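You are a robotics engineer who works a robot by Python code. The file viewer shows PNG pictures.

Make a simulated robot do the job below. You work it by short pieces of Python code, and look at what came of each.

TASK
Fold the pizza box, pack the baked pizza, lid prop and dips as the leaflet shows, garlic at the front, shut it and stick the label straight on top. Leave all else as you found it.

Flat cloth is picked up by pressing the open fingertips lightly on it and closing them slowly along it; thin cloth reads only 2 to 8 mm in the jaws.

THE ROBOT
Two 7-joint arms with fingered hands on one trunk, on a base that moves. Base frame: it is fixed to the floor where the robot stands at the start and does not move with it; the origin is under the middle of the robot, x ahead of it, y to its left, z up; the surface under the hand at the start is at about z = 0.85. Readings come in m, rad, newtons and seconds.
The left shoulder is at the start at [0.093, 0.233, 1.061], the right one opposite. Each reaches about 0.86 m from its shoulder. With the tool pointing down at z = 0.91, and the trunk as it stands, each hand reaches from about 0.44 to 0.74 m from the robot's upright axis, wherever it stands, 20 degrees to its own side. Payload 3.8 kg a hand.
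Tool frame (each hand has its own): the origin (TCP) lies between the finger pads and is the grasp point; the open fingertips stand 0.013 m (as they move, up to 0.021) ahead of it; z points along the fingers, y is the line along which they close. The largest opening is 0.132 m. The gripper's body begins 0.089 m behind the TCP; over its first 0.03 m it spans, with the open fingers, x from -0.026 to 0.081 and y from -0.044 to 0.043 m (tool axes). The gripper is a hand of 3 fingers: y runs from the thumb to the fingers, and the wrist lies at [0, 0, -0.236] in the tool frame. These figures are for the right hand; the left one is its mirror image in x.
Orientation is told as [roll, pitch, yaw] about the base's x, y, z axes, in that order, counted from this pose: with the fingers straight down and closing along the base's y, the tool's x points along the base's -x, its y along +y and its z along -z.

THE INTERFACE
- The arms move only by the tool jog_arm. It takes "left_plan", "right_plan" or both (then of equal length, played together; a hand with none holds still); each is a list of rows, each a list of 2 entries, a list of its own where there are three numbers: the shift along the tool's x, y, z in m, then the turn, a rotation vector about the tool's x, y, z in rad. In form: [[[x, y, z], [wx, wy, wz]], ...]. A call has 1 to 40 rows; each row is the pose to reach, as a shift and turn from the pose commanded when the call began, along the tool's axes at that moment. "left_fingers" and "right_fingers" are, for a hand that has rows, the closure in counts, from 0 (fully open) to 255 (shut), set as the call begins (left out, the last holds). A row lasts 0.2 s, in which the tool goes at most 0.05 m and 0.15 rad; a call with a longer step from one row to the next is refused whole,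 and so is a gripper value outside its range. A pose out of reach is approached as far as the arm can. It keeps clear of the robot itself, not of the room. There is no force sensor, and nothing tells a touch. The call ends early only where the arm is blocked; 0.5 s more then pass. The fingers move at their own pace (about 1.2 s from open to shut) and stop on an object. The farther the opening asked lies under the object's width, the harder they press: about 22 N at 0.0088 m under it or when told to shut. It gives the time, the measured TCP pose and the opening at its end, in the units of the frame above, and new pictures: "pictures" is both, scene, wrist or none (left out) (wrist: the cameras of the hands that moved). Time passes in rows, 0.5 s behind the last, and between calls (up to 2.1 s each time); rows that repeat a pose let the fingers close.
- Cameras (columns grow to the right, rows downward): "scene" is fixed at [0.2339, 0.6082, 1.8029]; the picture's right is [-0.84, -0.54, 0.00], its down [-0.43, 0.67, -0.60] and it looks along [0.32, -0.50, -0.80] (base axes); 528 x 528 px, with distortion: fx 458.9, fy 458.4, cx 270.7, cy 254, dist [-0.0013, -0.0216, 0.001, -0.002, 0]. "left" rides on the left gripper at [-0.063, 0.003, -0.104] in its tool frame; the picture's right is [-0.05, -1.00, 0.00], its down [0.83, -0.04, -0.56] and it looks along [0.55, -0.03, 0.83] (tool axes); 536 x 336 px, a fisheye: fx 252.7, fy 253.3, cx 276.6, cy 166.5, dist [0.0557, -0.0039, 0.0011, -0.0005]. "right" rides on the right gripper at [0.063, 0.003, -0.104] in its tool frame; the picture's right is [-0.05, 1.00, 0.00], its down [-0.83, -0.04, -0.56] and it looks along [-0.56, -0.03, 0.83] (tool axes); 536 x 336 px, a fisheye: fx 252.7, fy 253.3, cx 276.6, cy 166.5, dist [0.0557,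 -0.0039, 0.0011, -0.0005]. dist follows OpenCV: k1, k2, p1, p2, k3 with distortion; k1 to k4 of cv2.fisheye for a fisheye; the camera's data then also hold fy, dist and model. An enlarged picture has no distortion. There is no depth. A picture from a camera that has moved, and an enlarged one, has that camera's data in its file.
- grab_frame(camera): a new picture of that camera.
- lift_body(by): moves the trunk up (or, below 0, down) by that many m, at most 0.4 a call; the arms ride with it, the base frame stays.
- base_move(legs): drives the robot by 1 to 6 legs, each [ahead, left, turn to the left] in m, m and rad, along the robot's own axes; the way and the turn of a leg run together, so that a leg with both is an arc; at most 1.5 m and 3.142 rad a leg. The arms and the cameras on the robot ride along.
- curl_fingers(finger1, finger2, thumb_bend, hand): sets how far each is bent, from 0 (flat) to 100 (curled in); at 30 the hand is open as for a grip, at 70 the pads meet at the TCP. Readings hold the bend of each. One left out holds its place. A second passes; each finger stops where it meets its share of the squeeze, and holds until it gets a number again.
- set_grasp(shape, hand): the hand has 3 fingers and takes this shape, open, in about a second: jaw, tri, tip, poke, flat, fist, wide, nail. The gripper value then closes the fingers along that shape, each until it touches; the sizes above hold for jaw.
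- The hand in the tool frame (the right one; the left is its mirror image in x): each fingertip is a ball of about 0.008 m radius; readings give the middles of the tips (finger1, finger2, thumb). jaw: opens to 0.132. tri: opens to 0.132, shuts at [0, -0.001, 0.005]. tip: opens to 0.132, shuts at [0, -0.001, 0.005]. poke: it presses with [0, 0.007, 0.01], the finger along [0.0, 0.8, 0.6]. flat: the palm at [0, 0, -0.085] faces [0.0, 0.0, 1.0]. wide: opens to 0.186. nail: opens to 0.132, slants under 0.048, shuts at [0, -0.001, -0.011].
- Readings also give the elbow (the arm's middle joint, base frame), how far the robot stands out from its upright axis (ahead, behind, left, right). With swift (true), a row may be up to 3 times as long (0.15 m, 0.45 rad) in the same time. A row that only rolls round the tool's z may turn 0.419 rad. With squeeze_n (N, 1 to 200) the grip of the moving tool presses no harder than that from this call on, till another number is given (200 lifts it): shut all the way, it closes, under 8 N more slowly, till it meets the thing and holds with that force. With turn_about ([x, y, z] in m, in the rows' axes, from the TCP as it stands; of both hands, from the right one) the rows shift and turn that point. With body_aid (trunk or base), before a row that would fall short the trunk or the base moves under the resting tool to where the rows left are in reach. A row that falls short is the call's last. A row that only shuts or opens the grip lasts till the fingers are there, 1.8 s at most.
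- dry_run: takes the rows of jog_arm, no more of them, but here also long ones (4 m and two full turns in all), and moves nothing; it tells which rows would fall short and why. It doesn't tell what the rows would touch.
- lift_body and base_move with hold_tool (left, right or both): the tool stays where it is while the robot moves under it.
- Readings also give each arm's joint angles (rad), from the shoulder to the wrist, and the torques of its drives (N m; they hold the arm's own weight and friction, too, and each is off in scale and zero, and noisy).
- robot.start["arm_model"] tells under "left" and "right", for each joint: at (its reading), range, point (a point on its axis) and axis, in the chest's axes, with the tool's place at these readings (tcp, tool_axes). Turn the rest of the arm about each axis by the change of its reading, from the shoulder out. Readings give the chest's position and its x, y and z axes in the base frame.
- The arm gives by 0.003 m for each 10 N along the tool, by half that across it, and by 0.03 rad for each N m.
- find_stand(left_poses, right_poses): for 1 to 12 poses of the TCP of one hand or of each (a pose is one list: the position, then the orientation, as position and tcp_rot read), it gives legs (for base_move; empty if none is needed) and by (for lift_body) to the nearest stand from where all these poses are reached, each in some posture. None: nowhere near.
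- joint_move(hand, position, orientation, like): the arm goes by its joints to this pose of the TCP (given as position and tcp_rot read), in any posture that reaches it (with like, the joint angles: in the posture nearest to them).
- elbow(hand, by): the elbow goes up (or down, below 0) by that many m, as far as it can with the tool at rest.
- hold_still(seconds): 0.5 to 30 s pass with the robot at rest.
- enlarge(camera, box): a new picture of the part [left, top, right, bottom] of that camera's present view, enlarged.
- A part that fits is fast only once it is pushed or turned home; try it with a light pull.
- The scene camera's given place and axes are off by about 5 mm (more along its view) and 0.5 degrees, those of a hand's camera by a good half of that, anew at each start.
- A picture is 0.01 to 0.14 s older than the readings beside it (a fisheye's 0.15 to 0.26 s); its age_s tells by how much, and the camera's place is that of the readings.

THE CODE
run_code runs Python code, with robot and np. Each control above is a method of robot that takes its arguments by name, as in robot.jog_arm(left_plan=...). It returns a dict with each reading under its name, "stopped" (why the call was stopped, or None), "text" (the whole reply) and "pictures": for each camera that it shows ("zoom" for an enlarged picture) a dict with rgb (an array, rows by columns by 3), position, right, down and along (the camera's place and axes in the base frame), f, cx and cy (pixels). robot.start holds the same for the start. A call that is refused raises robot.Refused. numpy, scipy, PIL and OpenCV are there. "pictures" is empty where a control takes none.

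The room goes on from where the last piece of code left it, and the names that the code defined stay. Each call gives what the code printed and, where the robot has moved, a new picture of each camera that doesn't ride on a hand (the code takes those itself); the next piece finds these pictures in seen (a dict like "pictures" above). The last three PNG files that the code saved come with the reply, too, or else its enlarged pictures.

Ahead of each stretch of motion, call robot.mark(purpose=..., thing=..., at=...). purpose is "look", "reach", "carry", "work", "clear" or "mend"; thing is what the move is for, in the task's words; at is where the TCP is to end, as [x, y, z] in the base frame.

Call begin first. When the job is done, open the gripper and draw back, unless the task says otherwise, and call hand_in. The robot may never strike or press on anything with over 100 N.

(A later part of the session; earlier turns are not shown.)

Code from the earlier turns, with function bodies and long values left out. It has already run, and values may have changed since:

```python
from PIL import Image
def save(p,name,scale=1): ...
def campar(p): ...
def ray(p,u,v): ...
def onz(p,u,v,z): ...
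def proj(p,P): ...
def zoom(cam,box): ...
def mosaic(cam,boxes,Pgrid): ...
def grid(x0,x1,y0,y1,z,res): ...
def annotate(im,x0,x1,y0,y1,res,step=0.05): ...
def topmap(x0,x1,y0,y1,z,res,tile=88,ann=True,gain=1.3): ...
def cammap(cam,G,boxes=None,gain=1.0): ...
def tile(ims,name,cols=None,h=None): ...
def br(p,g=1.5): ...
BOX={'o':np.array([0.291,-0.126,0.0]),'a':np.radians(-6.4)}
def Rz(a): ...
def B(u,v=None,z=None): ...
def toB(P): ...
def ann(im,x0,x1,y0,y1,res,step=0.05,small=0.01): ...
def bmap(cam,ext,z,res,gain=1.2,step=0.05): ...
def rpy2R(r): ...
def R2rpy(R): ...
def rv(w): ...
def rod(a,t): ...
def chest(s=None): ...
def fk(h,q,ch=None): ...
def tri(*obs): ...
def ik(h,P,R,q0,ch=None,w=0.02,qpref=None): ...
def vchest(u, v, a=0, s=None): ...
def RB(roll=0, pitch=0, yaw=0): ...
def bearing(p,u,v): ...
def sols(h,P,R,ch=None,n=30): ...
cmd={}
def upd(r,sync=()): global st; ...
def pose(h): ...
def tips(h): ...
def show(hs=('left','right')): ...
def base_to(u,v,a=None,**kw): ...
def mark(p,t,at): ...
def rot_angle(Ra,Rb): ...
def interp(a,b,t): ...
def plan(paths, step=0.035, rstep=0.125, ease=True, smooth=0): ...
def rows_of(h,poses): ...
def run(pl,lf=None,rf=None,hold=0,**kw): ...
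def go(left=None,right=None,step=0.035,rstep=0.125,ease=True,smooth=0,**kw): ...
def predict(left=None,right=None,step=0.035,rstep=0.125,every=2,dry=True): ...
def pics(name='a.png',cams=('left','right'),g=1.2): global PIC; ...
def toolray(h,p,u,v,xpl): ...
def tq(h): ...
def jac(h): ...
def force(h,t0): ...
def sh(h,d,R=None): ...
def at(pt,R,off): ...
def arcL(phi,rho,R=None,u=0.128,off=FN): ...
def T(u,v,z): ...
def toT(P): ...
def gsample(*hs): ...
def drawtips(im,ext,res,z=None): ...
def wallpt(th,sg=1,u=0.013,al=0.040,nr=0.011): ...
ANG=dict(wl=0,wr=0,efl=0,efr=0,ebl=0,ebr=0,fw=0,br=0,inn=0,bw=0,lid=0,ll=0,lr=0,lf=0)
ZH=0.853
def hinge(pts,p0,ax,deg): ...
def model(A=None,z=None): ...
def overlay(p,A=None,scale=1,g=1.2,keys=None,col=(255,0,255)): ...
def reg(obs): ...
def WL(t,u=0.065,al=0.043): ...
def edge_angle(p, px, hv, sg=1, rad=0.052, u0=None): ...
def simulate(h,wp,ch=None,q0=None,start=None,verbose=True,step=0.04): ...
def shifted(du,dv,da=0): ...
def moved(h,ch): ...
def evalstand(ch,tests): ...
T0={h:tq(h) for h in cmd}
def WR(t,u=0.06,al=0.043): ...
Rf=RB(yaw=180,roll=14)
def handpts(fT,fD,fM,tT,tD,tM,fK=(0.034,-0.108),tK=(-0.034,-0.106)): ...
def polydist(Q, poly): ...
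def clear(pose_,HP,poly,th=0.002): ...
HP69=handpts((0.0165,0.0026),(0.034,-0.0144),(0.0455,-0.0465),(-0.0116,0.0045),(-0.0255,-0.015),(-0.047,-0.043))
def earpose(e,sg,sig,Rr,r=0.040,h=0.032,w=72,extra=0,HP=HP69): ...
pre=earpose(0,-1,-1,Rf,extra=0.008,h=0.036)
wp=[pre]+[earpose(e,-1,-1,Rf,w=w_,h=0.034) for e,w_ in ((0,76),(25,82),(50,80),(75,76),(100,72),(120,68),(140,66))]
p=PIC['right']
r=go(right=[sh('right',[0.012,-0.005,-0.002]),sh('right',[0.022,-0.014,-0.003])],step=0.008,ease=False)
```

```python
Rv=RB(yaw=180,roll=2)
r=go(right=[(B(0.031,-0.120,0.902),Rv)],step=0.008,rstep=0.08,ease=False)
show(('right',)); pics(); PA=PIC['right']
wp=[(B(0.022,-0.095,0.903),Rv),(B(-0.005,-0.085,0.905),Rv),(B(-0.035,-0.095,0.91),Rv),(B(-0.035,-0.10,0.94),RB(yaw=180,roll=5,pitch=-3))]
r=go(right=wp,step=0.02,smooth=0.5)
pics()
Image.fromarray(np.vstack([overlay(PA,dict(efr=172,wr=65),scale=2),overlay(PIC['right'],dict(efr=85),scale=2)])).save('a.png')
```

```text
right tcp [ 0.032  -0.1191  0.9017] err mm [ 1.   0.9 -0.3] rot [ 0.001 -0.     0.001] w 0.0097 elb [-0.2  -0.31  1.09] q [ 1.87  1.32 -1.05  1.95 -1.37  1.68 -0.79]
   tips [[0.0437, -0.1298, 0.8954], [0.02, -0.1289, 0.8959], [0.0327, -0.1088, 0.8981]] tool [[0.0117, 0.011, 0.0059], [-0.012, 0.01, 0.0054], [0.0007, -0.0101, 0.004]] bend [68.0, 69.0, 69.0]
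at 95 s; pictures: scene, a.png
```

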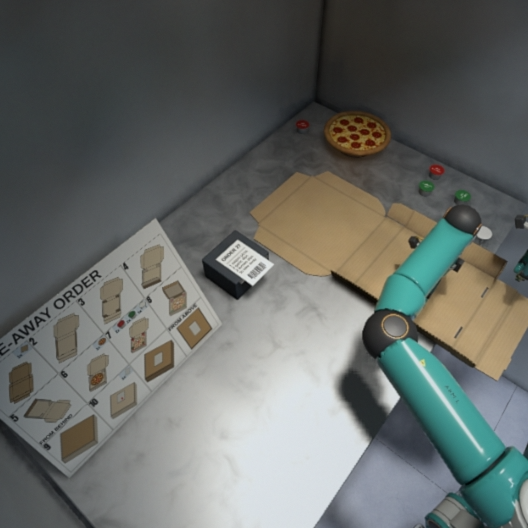

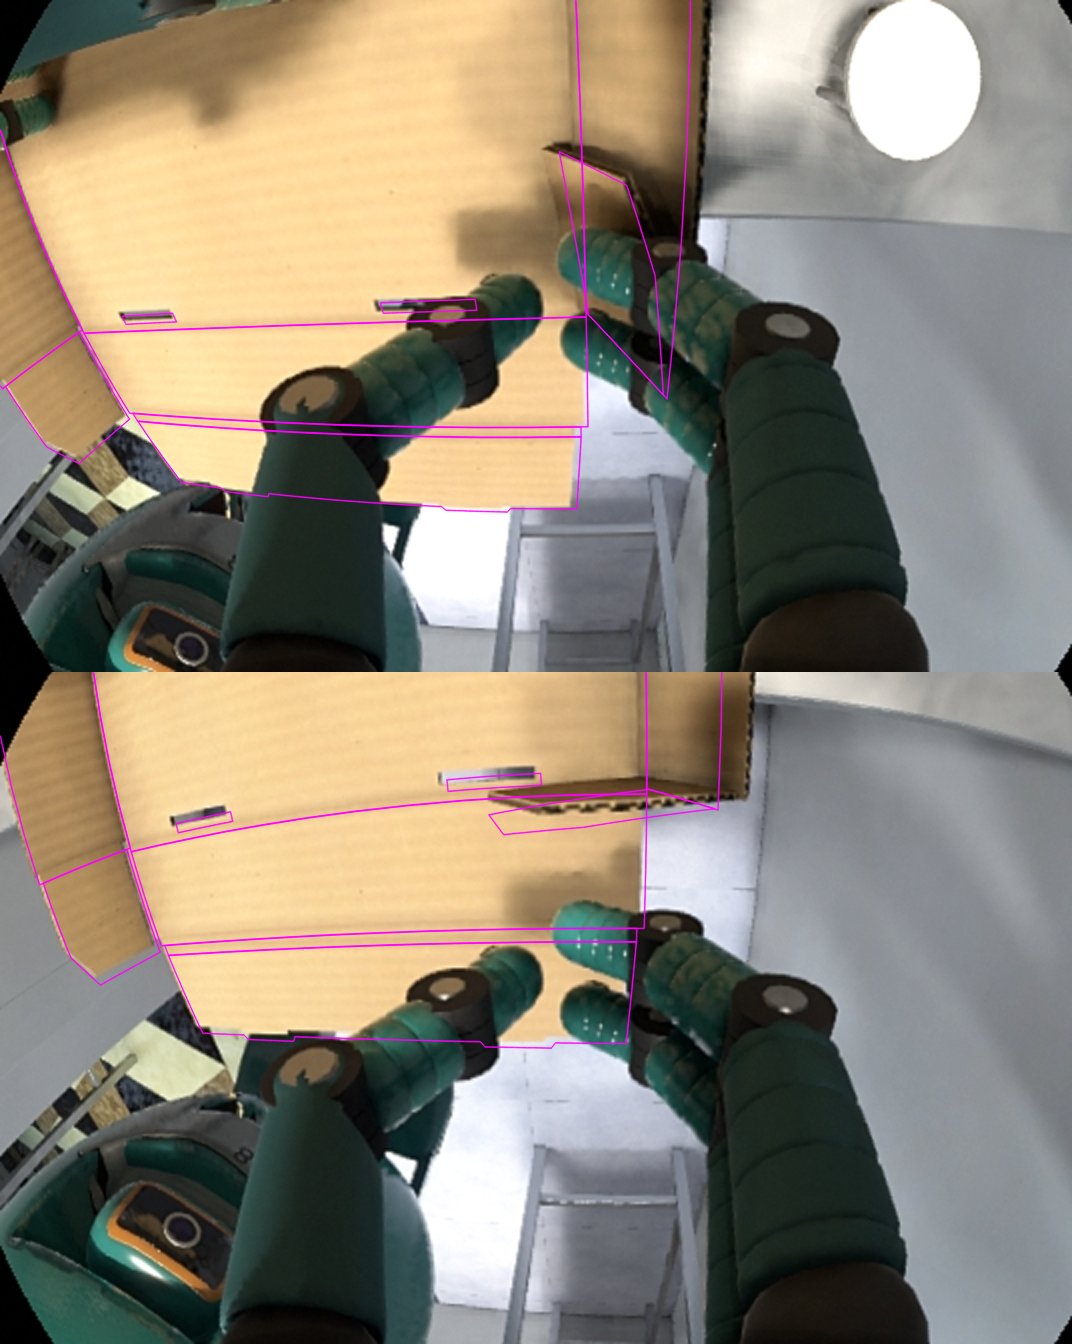

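```python
print(edge_angle(PIC['right'],(750/2,(740-672)/2),-0.125,-1))
ANG['efr']=88; ANG['wr']=63
HP69=handpts((0.0097,0.0052),(0.0238,-0.0148),(0.036,-0.046),(-0.0101,0.004),(-0.022,-0.015),(-0.041,-0.043))
def ear_sweep(sg,sig,w0,pitch0,pitch1,yaw):
    seq=((0,w0+4,14),(25,w0+12,14),(50,w0+12,13),(75,w0+10,12),(100,w0+8,10),(125,w0+5,7),(150,w0+2,3),(172,w0-2,0))
    out=[]
    for e,w,ro in seq:
        Rr=RB(yaw=yaw,roll=-sg*ro,pitch=pitch0+(pitch1-pitch0)*min(1,max(0,(e-50)/100)))
        out.append(earpose(e,sg,sig,Rr,w=w,h=0.032,r=0.040 if e<140 else 0.035,HP=HP69))
    pre=earpose(0,sg,sig,out[0][1],w=w0,extra=0.010,h=0.036,HP=HP69)
    return pre,out
pre,sw=ear_sweep(-1,1,64,-17,-8,180)
for w in [pre]+sw: print(toB(w[0]).round(3))
up=[(B(0.10,-0.15,0.945),RB(yaw=180,roll=12,pitch=-8)),(pre[0]+[0,0,0.05],pre[1])]
simulate('right',up+[pre]+sw)
print(toT(pre[0]))
```

```text
[57.1, -25.7]
[ 0.3   -0.193  0.865]
[ 0.3   -0.181  0.869]
[ 0.312 -0.152  0.883]
[ 0.309 -0.124  0.89 ]
[ 0.29  -0.104  0.896]
[ 0.282 -0.095  0.901]
[ 0.265 -0.09   0.905]
[ 0.245 -0.099  0.904]
[ 0.229 -0.115  0.899]
   0 [ 1.85  1.31 -0.96  1.67 -1.33  1.6  -1.06] elbT [-0.37 -0.31  1.1 ] wrT [-0.11 -0.19  1.17] e 0.0 0.0
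   1 [ 2.07  0.66 -1.06  0.31 -1.5   1.49 -1.81] elbT [-0.22 -0.15  1.09] wrT [ 0.06 -0.24  1.13] e 0.0 0.0
   2 [ 1.97  0.69 -1.05  0.43 -1.5   1.41 -1.77] elbT [-0.23 -0.17  1.06] wrT [ 0.06 -0.24  1.08] e 0.0 0.0
   3 [ 1.96  0.71 -1.05  0.52 -1.5   1.41 -1.7 ] elbT [-0.23 -0.18  1.06] wrT [ 0.06 -0.23  1.09] e 0.0 0.0
   4 [ 2.01  0.64 -1.06  0.46 -1.51  1.42 -1.68] elbT [-0.22 -0.15  1.07] wrT [ 0.07 -0.2   1.1 ] e 0.0 0.0
   5 [ 2.    0.69 -1.08  0.67 -1.53  1.41 -1.52] elbT [-0.23 -0.17  1.07] wrT [ 0.07 -0.17  1.11] e 0.0 0.0
   6 [ 1.99  0.74 -1.09  0.83 -1.54  1.44 -1.38] elbT [-0.24 -0.18  1.07] wrT [ 0.06 -0.15  1.12] e 0.0 0.0
   7 [ 2.01  0.72 -1.11  0.86 -1.55  1.49 -1.33] elbT [-0.23 -0.18  1.08] wrT [ 0.06 -0.13  1.13] e 0.0 0.0
   8 [ 2.03  0.75 -1.14  0.95 -1.57  1.54 -1.24] elbT [-0.24 -0.18  1.09] wrT [ 0.05 -0.11  1.14] e 0.0 0.0
   9 [ 2.03  0.79 -1.16  1.04 -1.59  1.59 -1.18] elbT [-0.24 -0.19  1.09] wrT [ 0.04 -0.11  1.14] e 0.0 0.0
   10 [ 2.01  0.86 -1.18  1.16 -1.61  1.59 -1.13] elbT [-0.26 -0.21  1.09] wrT [ 0.02 -0.11  1.13] e 0.0 0.0
right min vT -0.322 err 0.0 margin 0.27 elb zmin 1.06
[ 0.12547977 -0.18761518  0.86452699]
at 95 s; pictures: none, as the robot has not moved
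```

```python
def ear_sweep(sg,sig,w0,pitch0,pitch1,yaw,efin=170):
    seq=((0,w0+2,14),(25,w0+7,14),(50,w0+7,13),(75,w0+6,12),(100,w0+5,10),(125,w0+3,7),(150,w0+1,3),(efin,w0,0))
    out=[]
    for e,w,ro in seq:
        Rr=RB(yaw=yaw,roll=-sg*ro,pitch=pitch0+(pitch1-pitch0)*min(1,max(0,(e-50)/100)))
        P,_=earpose(e,sg,sig,Rr,w=w,h=0.032,r=0.040 if e<140 else 0.035,HP=HP69); P[2]=max(P[2],0.878); out.append((P,Rr))
    P,Rr=earpose(0,sg,sig,out[0][1],w=w0,extra=0.012,h=0.04,HP=HP69); P[2]=max(P[2],0.878)
    return (P,Rr),out
pre,sw=ear_sweep(-1,1,60,-20,-8,180)
for w in [pre]+sw: print(toB(w[0]).round(3))
up=[(B(0.10,-0.15,0.945),RB(yaw=180,roll=12,pitch=-10)),(pre[0]+Rz(BOX['a'])@[-0.01,0,0.04],pre[1])]
mark('reach','pizza box rear right ear',pre[0])
r=go(right=up+[pre],step=[0.04,0.04,0.02],smooth=0.8)
mark('work','pizza box rear right ear',sw[-1][0])
r=go(right=sw,step=0.013)
show(('right',)); pics()
Image.fromarray(np.vstack([overlay(PIC['right'],dict(ebr=170,wr=60),scale=2)])).save('a.png')
Image.fromarray(overlay(zoom('scene',[340,170,500,330]),dict(ebr=170,wr=60),scale=2)).save('b.png')
```

```text
[ 0.3   -0.197  0.878]
[ 0.3   -0.19   0.878]
[ 0.317 -0.164  0.878]
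[ 0.314 -0.133  0.889]
[ 0.293 -0.11   0.899]
[ 0.282 -0.1    0.904]
[ 0.263 -0.096  0.908]
[ 0.245 -0.104  0.906]
[ 0.23  -0.116  0.9  ]
right tcp [ 0.2295 -0.1172  0.8995] err mm [-0.3 -0.7 -0.1] rot [-0.001 -0.003  0.001] w 0.008 elb [-0.08 -0.22  1.09] q [ 2.    0.85 -1.15  1.16 -1.64  1.6  -1.14]
   tips [[0.2421, -0.1255, 0.8956], [0.2189, -0.132, 0.8908], [0.2301, -0.1063, 0.895]] tool [[0.0119, 0.0083, 0.0057], [-0.0118, 0.0148, 0.0071], [-0.0001, -0.0109, 0.0045]] bend [69.0, 66.0, 69.0]
at 102 s; pictures: scene, a.png, b.png
```

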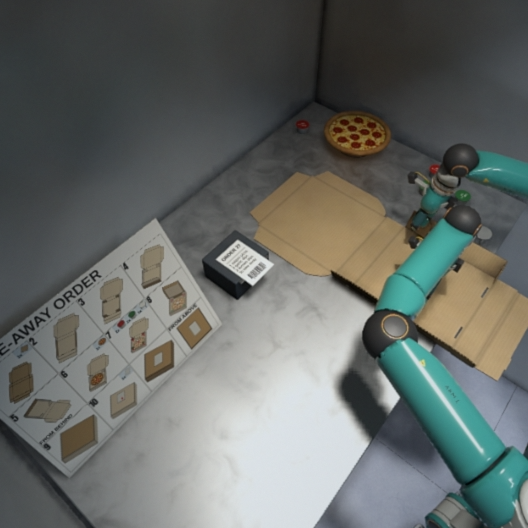

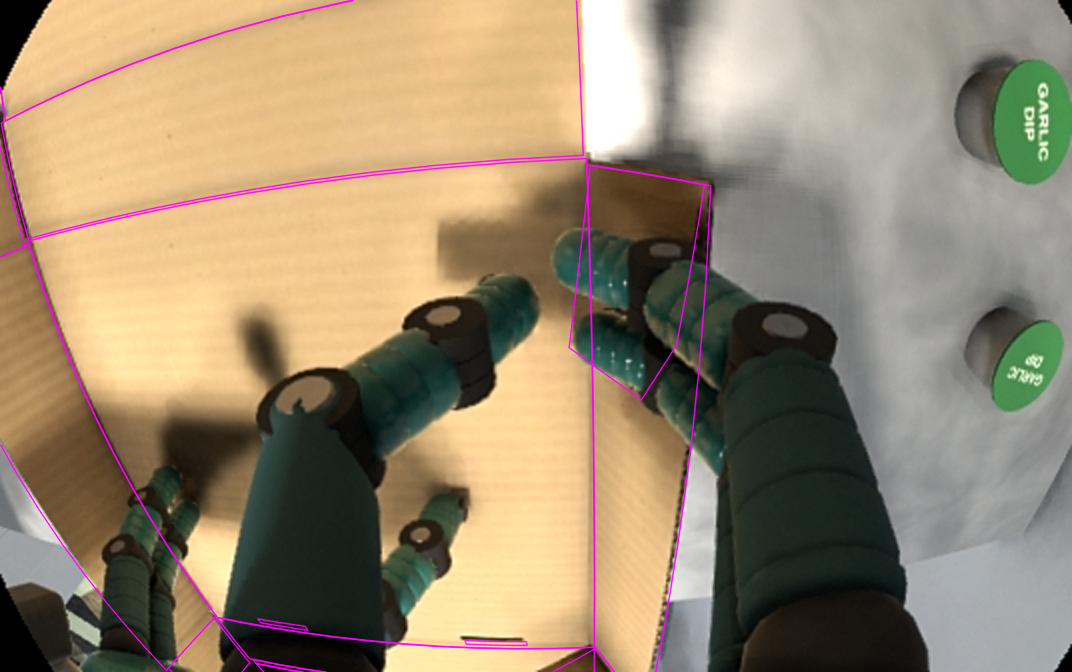

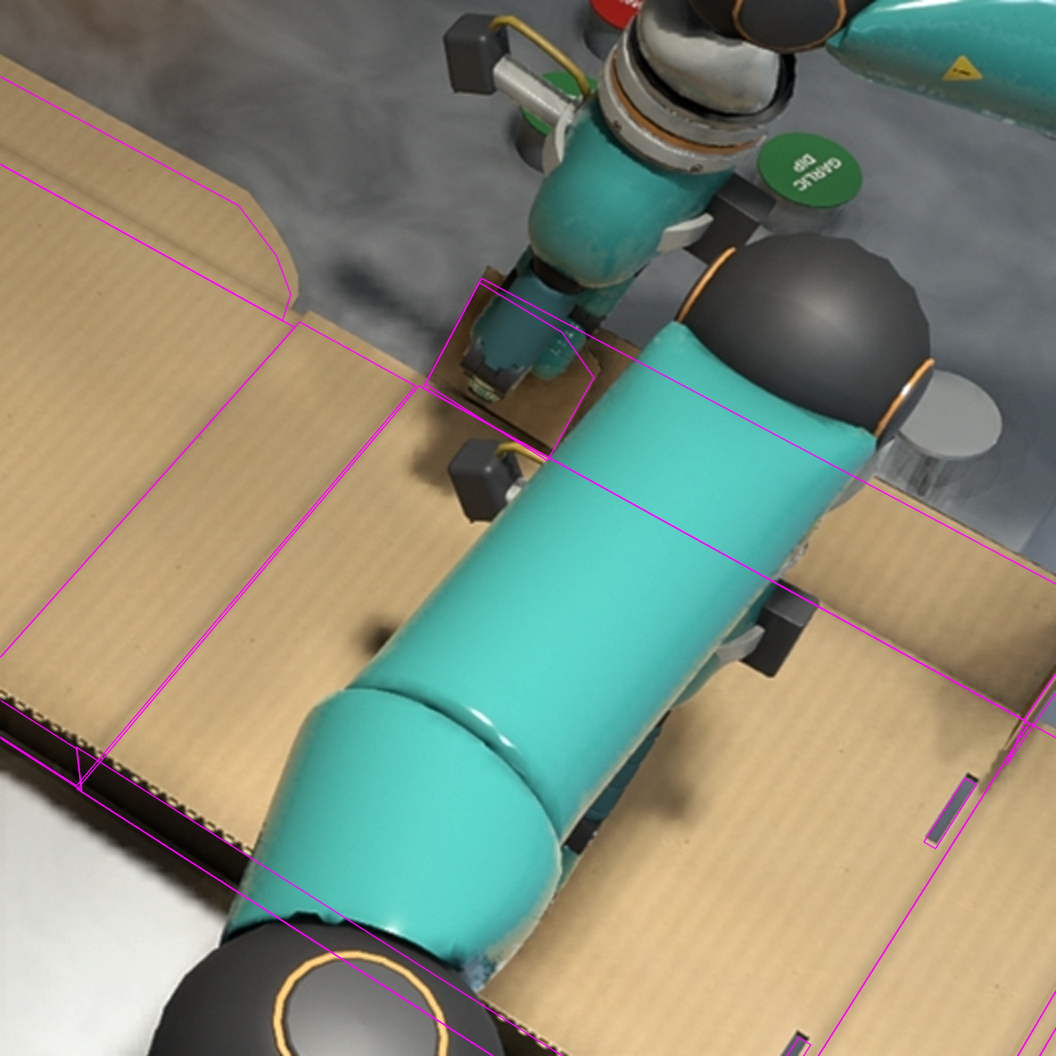

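```python
def wallpush(w,sg,u,Rr,z=0.893,HP=None):
    HP=HP69 if HP is None else HP
    key='w'+('l' if sg>0 else 'r'); poly=model({key:w},z=ZH-0.0015)[key]; v=0.23
    while v>0.08 and clear((B(u,sg*v,z),Rr),HP,poly,0.0015)>0: v-=0.0005
    return (B(u,sg*v,z),Rr)
Ra=RB(yaw=180,roll=4,pitch=-12); Rb=RB(yaw=180,roll=20,pitch=-6)
wp=[(B(0.24,-0.094,0.903),Ra),(B(0.27,-0.088,0.909),Ra),(B(0.292,-0.10,0.92),Ra),(B(0.28,-0.125,0.942),RB(yaw=180,roll=10,pitch=-12)),(B(0.20,-0.19,0.925),Rb),wallpush(50,-1,0.185,Rb,0.888)]
mark('clear','pizza box rear right ear',wp[3][0])
r=go(right=wp,step=0.025,smooth=0.6)
gsample('right'); T0['right']=tq('right'); show(('right',)); pics(cams=('right',)); PB=PIC['right']
wp=[wallpush(w,-1,0.185,Rb,z) for w,z in ((70,0.89),(85,0.893),(95,0.893))]
mark('work','pizza box right side wall',wp[-1][0])
r=go(right=wp,step=0.01)
show(('right',)); print(force('right',T0['right'])); pics(cams=('right',)); PA=PIC['right']
r=go(right=[wallpush(55,-1,0.185,Rb,0.90),(B(0.17,-0.175,0.935),RB(yaw=180,roll=12,pitch=-3))],step=0.02)
pics()
ANG['ebr']=86; ANG['wr']=72
Image.fromarray(np.vstack([overlay(PA,dict(wr=90),scale=2),overlay(PIC['right'],scale=2)])).save('a.png')
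Image.fromarray(overlay(zoom('scene',[300,170,528,398]),scale=2)).save('b.png')
```

```text
right tcp [ 0.1856 -0.1829  0.889 ] err mm [0.6 0.1 1. ] rot [-0.003 -0.006  0.002] w 0.008 elb [-0.13 -0.27  1.05] q [ 1.8   1.04 -0.96  1.1  -1.37  1.61 -1.43]
   tips [[0.1984, -0.1887, 0.8822], [0.1749, -0.1898, 0.88], [0.1856, -0.1711, 0.8885]] tool [[0.0119, 0.0083, 0.0057], [-0.0117, 0.0091, 0.0049], [-0.0001, -0.0109, 0.0045]] bend [69.0, 69.0, 69.0]
right tcp [ 0.1857 -0.1477  0.8939] err mm [ 0.7 -0.2  0.9] rot [-0.003 -0.004  0.002] w 0.0078 elb [-0.13 -0.27  1.06] q [ 1.81  1.03 -0.96  1.19 -1.37  1.59 -1.32]
   tips [[0.1984, -0.1536, 0.8871], [0.1749, -0.1546, 0.885], [0.1856, -0.1359, 0.8934]] tool [[0.0119, 0.0083, 0.0057], [-0.0117, 0.0091, 0.0049], [-0.0001, -0.0109, 0.0045]] bend [69.0, 69.0, 69.0]
[ 0.4 -4.9  0.4]
at 107 s; pictures: scene, a.png, b.png
```

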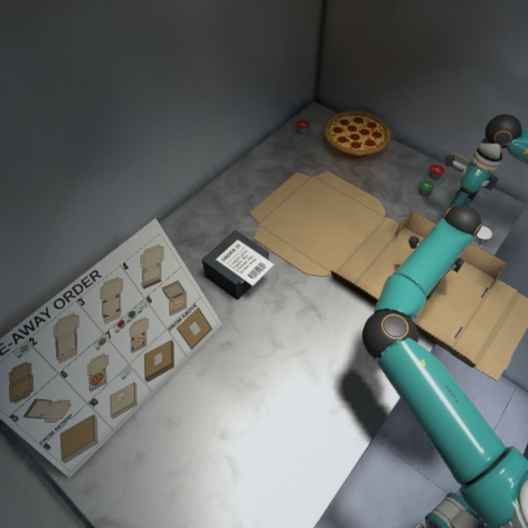

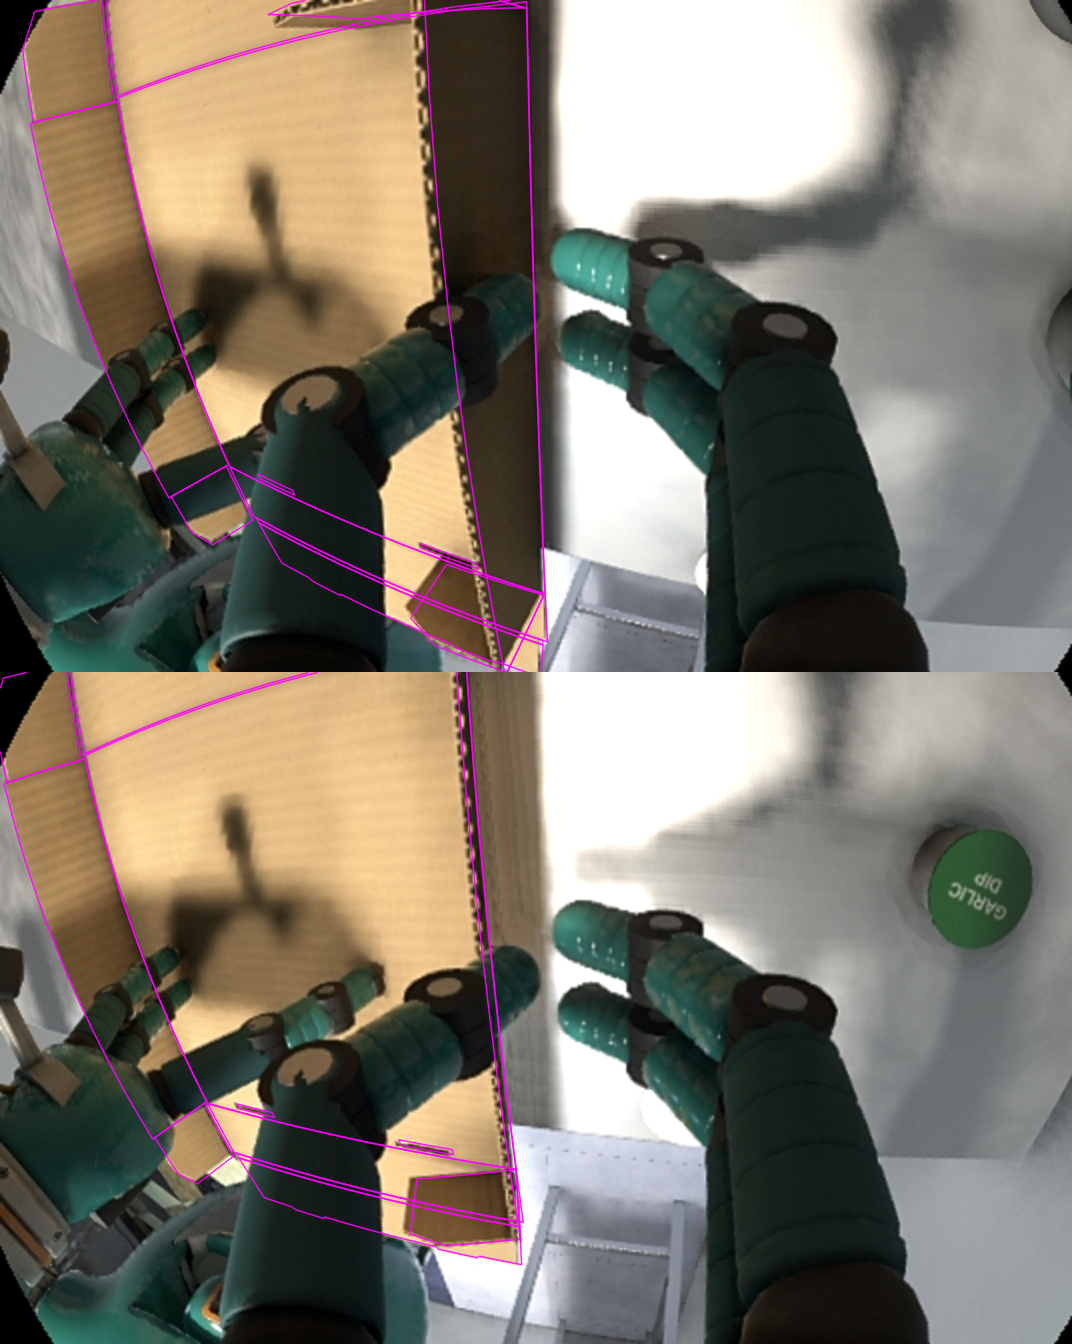

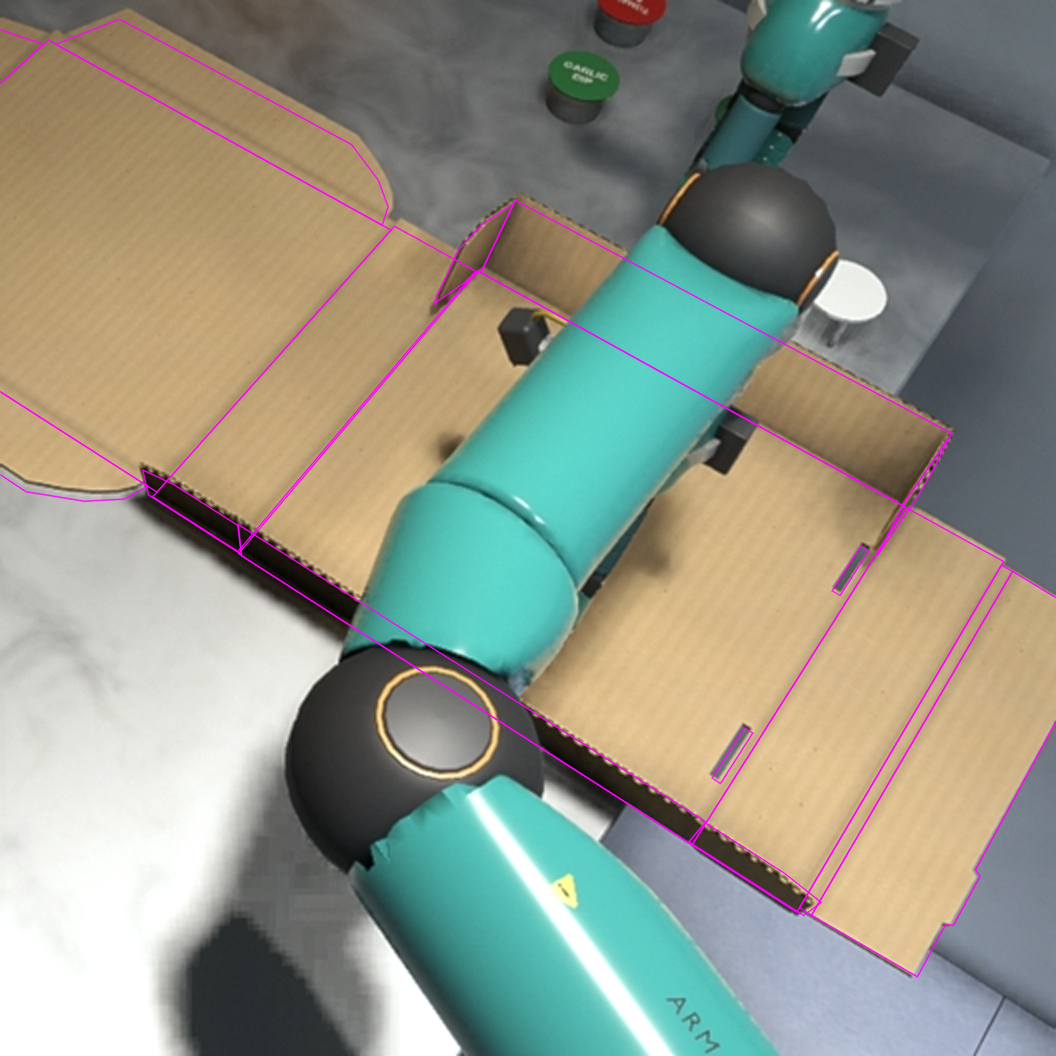

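```python
pre,sw=ear_sweep(1,-1,70,0,0,0,efin=171)
for w in [pre]+sw: print(toB(w[0]).round(3))
mark('reach','pizza box front left ear',pre[0])
r=go(left=[sh('left',[0,0,0.04]),(B(0.08,0.07,0.945),RB(roll=-5))],step=0.025)
r=upd(robot.curl_fingers(hand='left',finger1=69,finger2=69,thumb_bend=69))
Lp=[(B(0.0,0.16,0.94),RB(roll=-12)),(pre[0]+[0,0.004,0.035],pre[1]),pre]
Rp=[(B(0.145,-0.05,0.935),RB(yaw=180,roll=2)),(B(0.13,-0.018,0.90),RB(yaw=180)),(B(0.13,-0.018,0.871),RB(yaw=180))]
simulate('left',Lp+sw,verbose=False)
r=go(left=Lp,right=Rp,rf=0,step=[0.03,0.022,0.016],smooth=0.7)
gsample('left','right'); T0={h:tq(h) for h in cmd}
show(); pics()
Image.fromarray(np.vstack([overlay(PIC[c],scale=2) for c in('left','right')])).save('a.png')
```

```text
[-0.038  0.185  0.878]
[-0.038  0.175  0.878]
[-0.048  0.146  0.885]
[-0.042  0.12   0.891]
[-0.028  0.102  0.896]
[-0.018  0.093  0.899]
[-0.002  0.087  0.902]
[0.017 0.095 0.901]
[0.032 0.107 0.898]
left min vT 0.113 err 0.0001 margin 0.0 elb zmin 0.97
left tcp [-0.0388  0.1831  0.8805] err mm [-0.8 -1.8  2.5] rot [ 0.003  0.003 -0.   ] w 0.0091 elb [0.11 0.47 0.98] q [ 1.6   0.85 -0.7   2.51 -1.57  1.81  0.65]
   tips [[-0.0274, 0.191, 0.8723], [-0.0504, 0.1913, 0.8731], [-0.0392, 0.1717, 0.8796]] tool [[-0.0114, 0.0097, 0.006], [0.0116, 0.0098, 0.0052], [0.0004, -0.0108, 0.0036]] bend [68.0, 69.0, 69.0]
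right tcp [ 0.1314 -0.0174  0.8706] err mm [ 1.4  0.6 -0.4] rot [ 0.003 -0.002 -0.004] w 0.1312 elb [-0.08 -0.22  1.07] q [ 1.96  0.86 -1.17  1.6  -1.53  1.68 -0.71]
   tips [[0.1432, -0.0921, 0.8655], [0.1183, -0.0904, 0.8652], [0.1315, 0.0574, 0.867]] tool [[0.0121, 0.0746, 0.0049], [-0.0128, 0.073, 0.0052], [-0.0002, -0.0748, 0.0038]] bend [30.0, 30.0, 30.0]
at 114 s; pictures: scene, a.png
```

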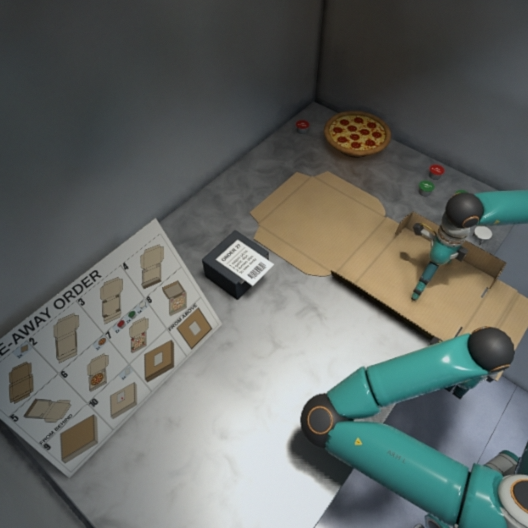

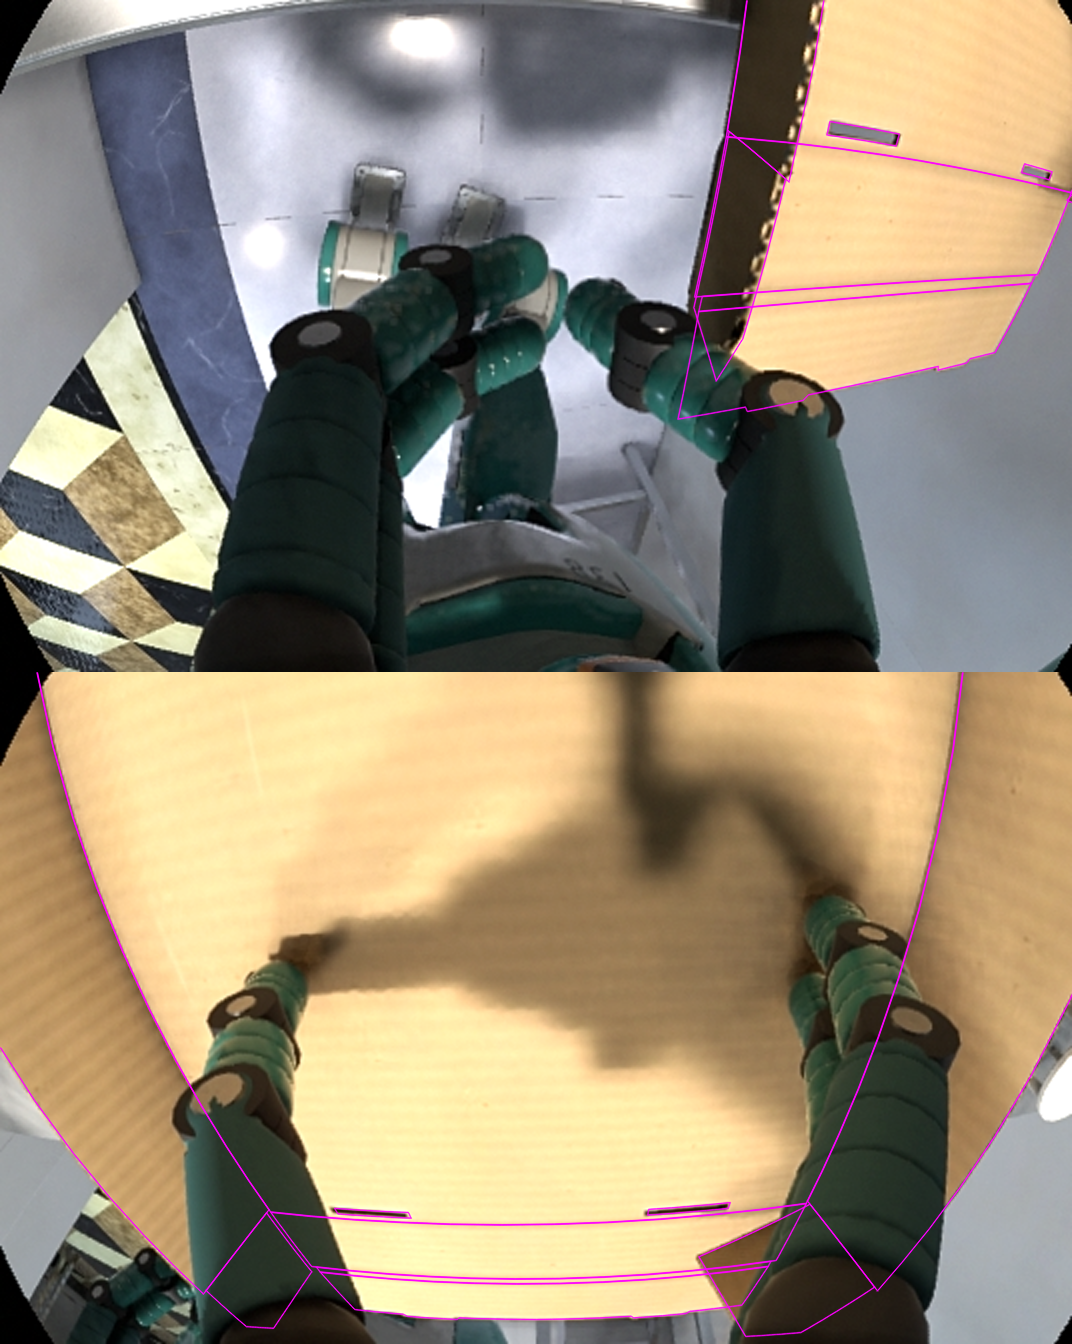

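```python
sw2=sw[:-2]+[(B(0.016,0.098,0.904),RB(roll=-3)),(B(0.031,0.116,0.901),RB(roll=-1))]
mark('work','pizza box front left ear',sw2[-1][0])
r=go(right=[(B(0.13,-0.018,0.8615),RB(yaw=180))],step=0.005)
r=go(left=sw2,step=0.013)
show(); pics()
Image.fromarray(np.vstack([overlay(PIC['left'],dict(efl=170,wl=62),scale=2)])).save('a.png')
```

```text
left tcp [0.0293 0.1152 0.9014] err mm [-1.7 -0.8  0.4] rot [-0.002  0.     0.001] w 0.0131 elb [0.12 0.4  1.07] q [ 1.99  0.76 -1.05  2.   -1.46  1.76  0.43]
   tips [[0.0404, 0.1299, 0.8959], [0.0177, 0.1249, 0.896], [0.0289, 0.1043, 0.898]] tool [[-0.0111, 0.0148, 0.0052], [0.0116, 0.0098, 0.0052], [0.0004, -0.0108, 0.0036]] bend [65.0, 69.0, 69.0]
right tcp [ 0.1302 -0.0167  0.8641] err mm [0.2 1.3 2.6] rot [-0.002 -0.006 -0.001] w 0.1302 elb [-0.09 -0.22  1.07] q [ 1.95  0.86 -1.18  1.6  -1.55  1.67 -0.71]
   tips [[0.1422, -0.0913, 0.8593], [0.1176, -0.0906, 0.8595], [0.1299, 0.0584, 0.8618]] tool [[0.0121, 0.0746, 0.0049], [-0.0125, 0.0739, 0.0046], [-0.0003, -0.0751, 0.0022]] bend [30.0, 30.0, 31.0]
at 118 s; pictures: scene, a.png
```

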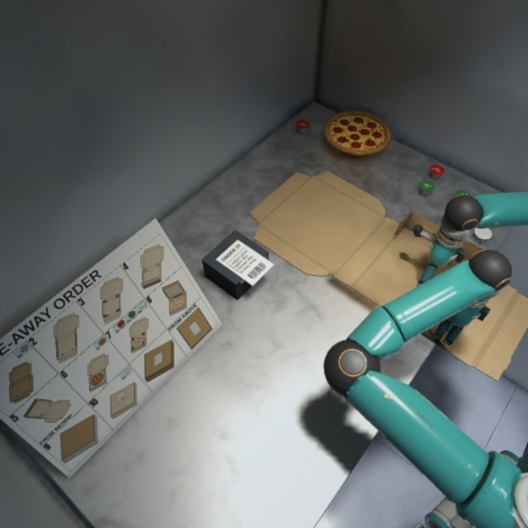

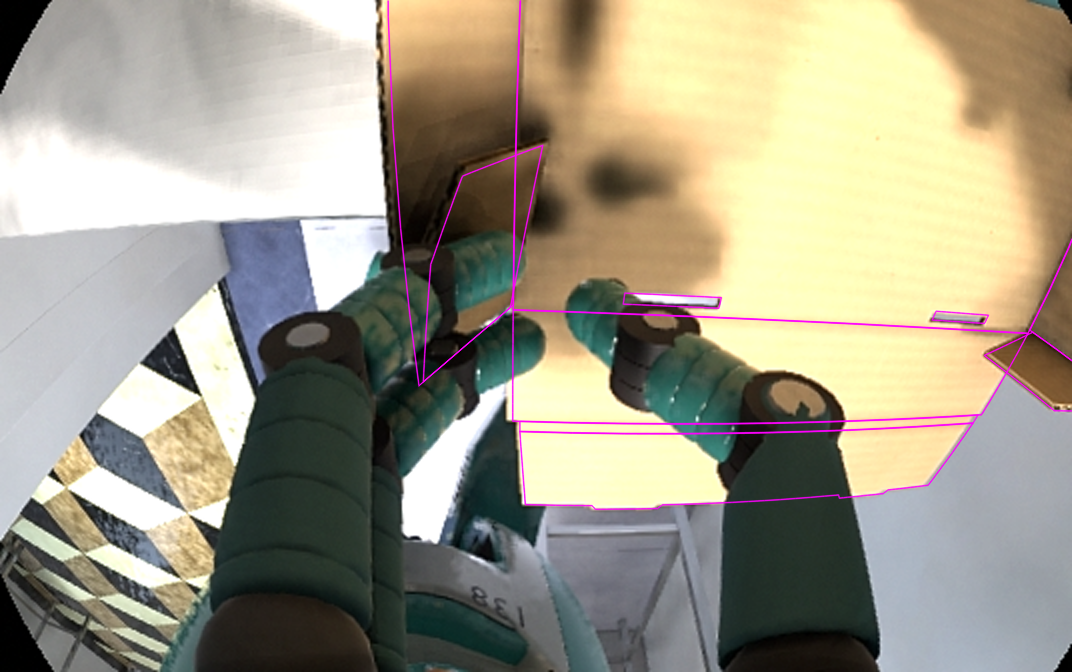

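```python
ANG['efl']=86
pre,sw=ear_sweep(1,1,60,-14,-8,0)
wp=[(B(0.022,0.095,0.903),RB(roll=-2)),(B(-0.005,0.086,0.907),RB(roll=-2)),(B(-0.03,0.10,0.92),RB(roll=-3)),(B(-0.02,0.125,0.945),RB(roll=-6)),(B(0.13,0.175,0.945),RB(roll=-12,pitch=-8)),(pre[0]+Rz(BOX['a'])@[-0.01,0,0.04],pre[1]),pre]
simulate('left',wp+sw,verbose=False)
mark('reach','pizza box rear left ear',pre[0])
r=go(left=wp,step=[0.02,0.02,0.02,0.025,0.04,0.04,0.02],smooth=0.7)
mark('work','pizza box rear left ear',sw[-1][0])
r=go(left=sw,step=0.013)
show(('left',)); pics()
Image.fromarray(np.vstack([overlay(PIC['left'],dict(ebl=170,wl=60),scale=2)])).save('a.png')
```

```text
left min vT 0.101 err 0.0 margin 0.25 elb zmin 1.04
left tcp [0.2299 0.1164 0.8979] err mm [-0.   0.  -1.7] rot [ 0.002 -0.003  0.003] w 0.0082 elb [0.12 0.4  1.07] q [ 1.97  0.77 -1.06  1.45 -1.73  1.77 -0.18]
   tips [[0.2433, 0.1251, 0.8958], [0.2187, 0.1344, 0.8907], [0.2307, 0.1047, 0.8935]] tool [[-0.013, 0.0086, 0.004], [0.012, 0.018, 0.0056], [-0.0002, -0.0118, 0.0045]] bend [70.0, 64.0, 70.0]
at 125 s; pictures: scene, a.png
```

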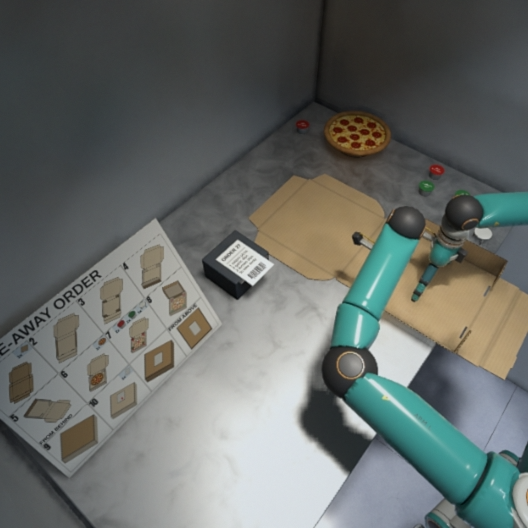

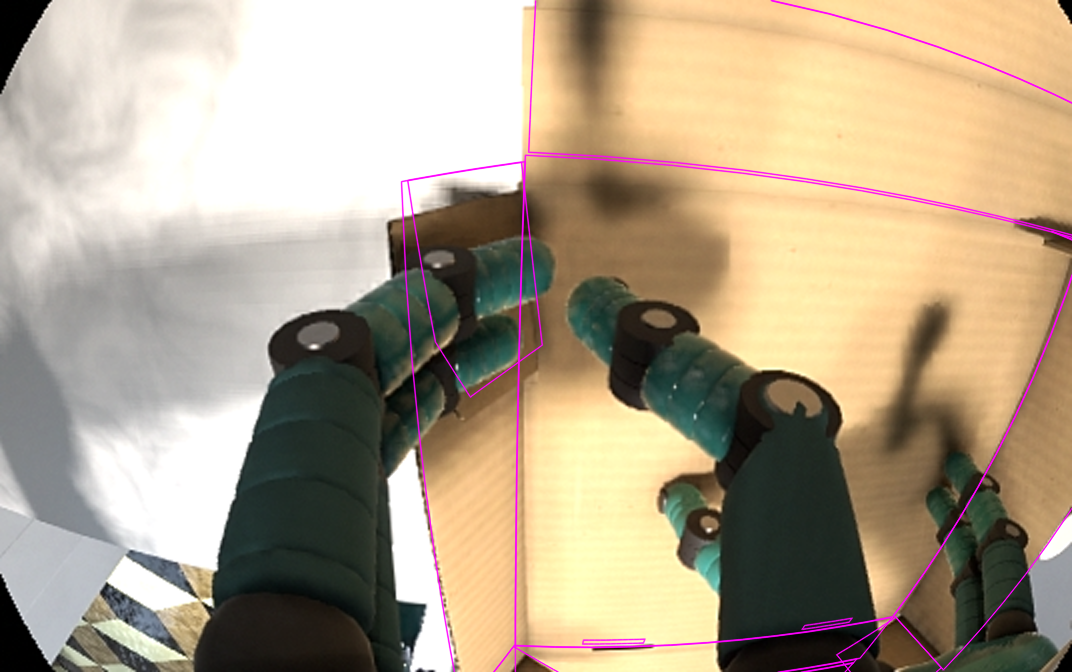

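```python
ANG['ebl']=86
Ra=RB(roll=-4,pitch=-10); Rb=RB(roll=-20,pitch=-4)
wp=[(B(0.232,0.094,0.903),Ra),(B(0.262,0.088,0.909),Ra),(B(0.284,0.10,0.92),Ra),(B(0.272,0.125,0.942),RB(roll=-10,pitch=-10)),(B(0.19,0.192,0.925),Rb),wallpush(48,1,0.16,Rb,0.888)]
mark('clear','pizza box rear left ear',wp[3][0])
r=go(left=wp,step=0.025,smooth=0.6)
gsample('left'); T0['left']=tq('left'); show(); pics()
Image.fromarray(np.vstack([overlay(PIC[c],dict(wl=60),scale=2) for c in('left','right')])).save('a.png')
Image.fromarray(bmap('scene',(-0.15,0.65,-0.3,0.3),0.853,0.0007)).save('b.png')
```

```text
left tcp [0.1584 0.184  0.8871] err mm [-1.6  0.  -0.9] rot [-0.003  0.003  0.   ] w 0.0082 elb [0.1  0.55 1.04] q [ 1.64  1.18 -0.82  2.01 -1.58  1.46 -0.07]
   tips [[0.1718, 0.1907, 0.8813], [0.1467, 0.1908, 0.8797], [0.1586, 0.1714, 0.887]] tool [[-0.013, 0.0086, 0.004], [0.0122, 0.0086, 0.0039], [-0.0002, -0.0118, 0.0045]] bend [70.0, 70.0, 70.0]
right tcp [ 0.13   -0.0177  0.8647] err mm [-0.   0.3  3.2] rot [-0.002 -0.006  0.001] w 0.1304 elb [-0.09 -0.22  1.07] q [ 1.96  0.86 -1.18  1.6  -1.54  1.67 -0.71]
   tips [[0.1422, -0.0923, 0.8599], [0.1172, -0.0904, 0.8607], [0.1301, 0.0577, 0.8599]] tool [[0.0121, 0.0746, 0.0049], [-0.0129, 0.0727, 0.004], [0.0002, -0.0754, 0.0047]] bend [30.0, 31.0, 30.0]
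at 128 s; pictures: scene, a.png, b.png
```

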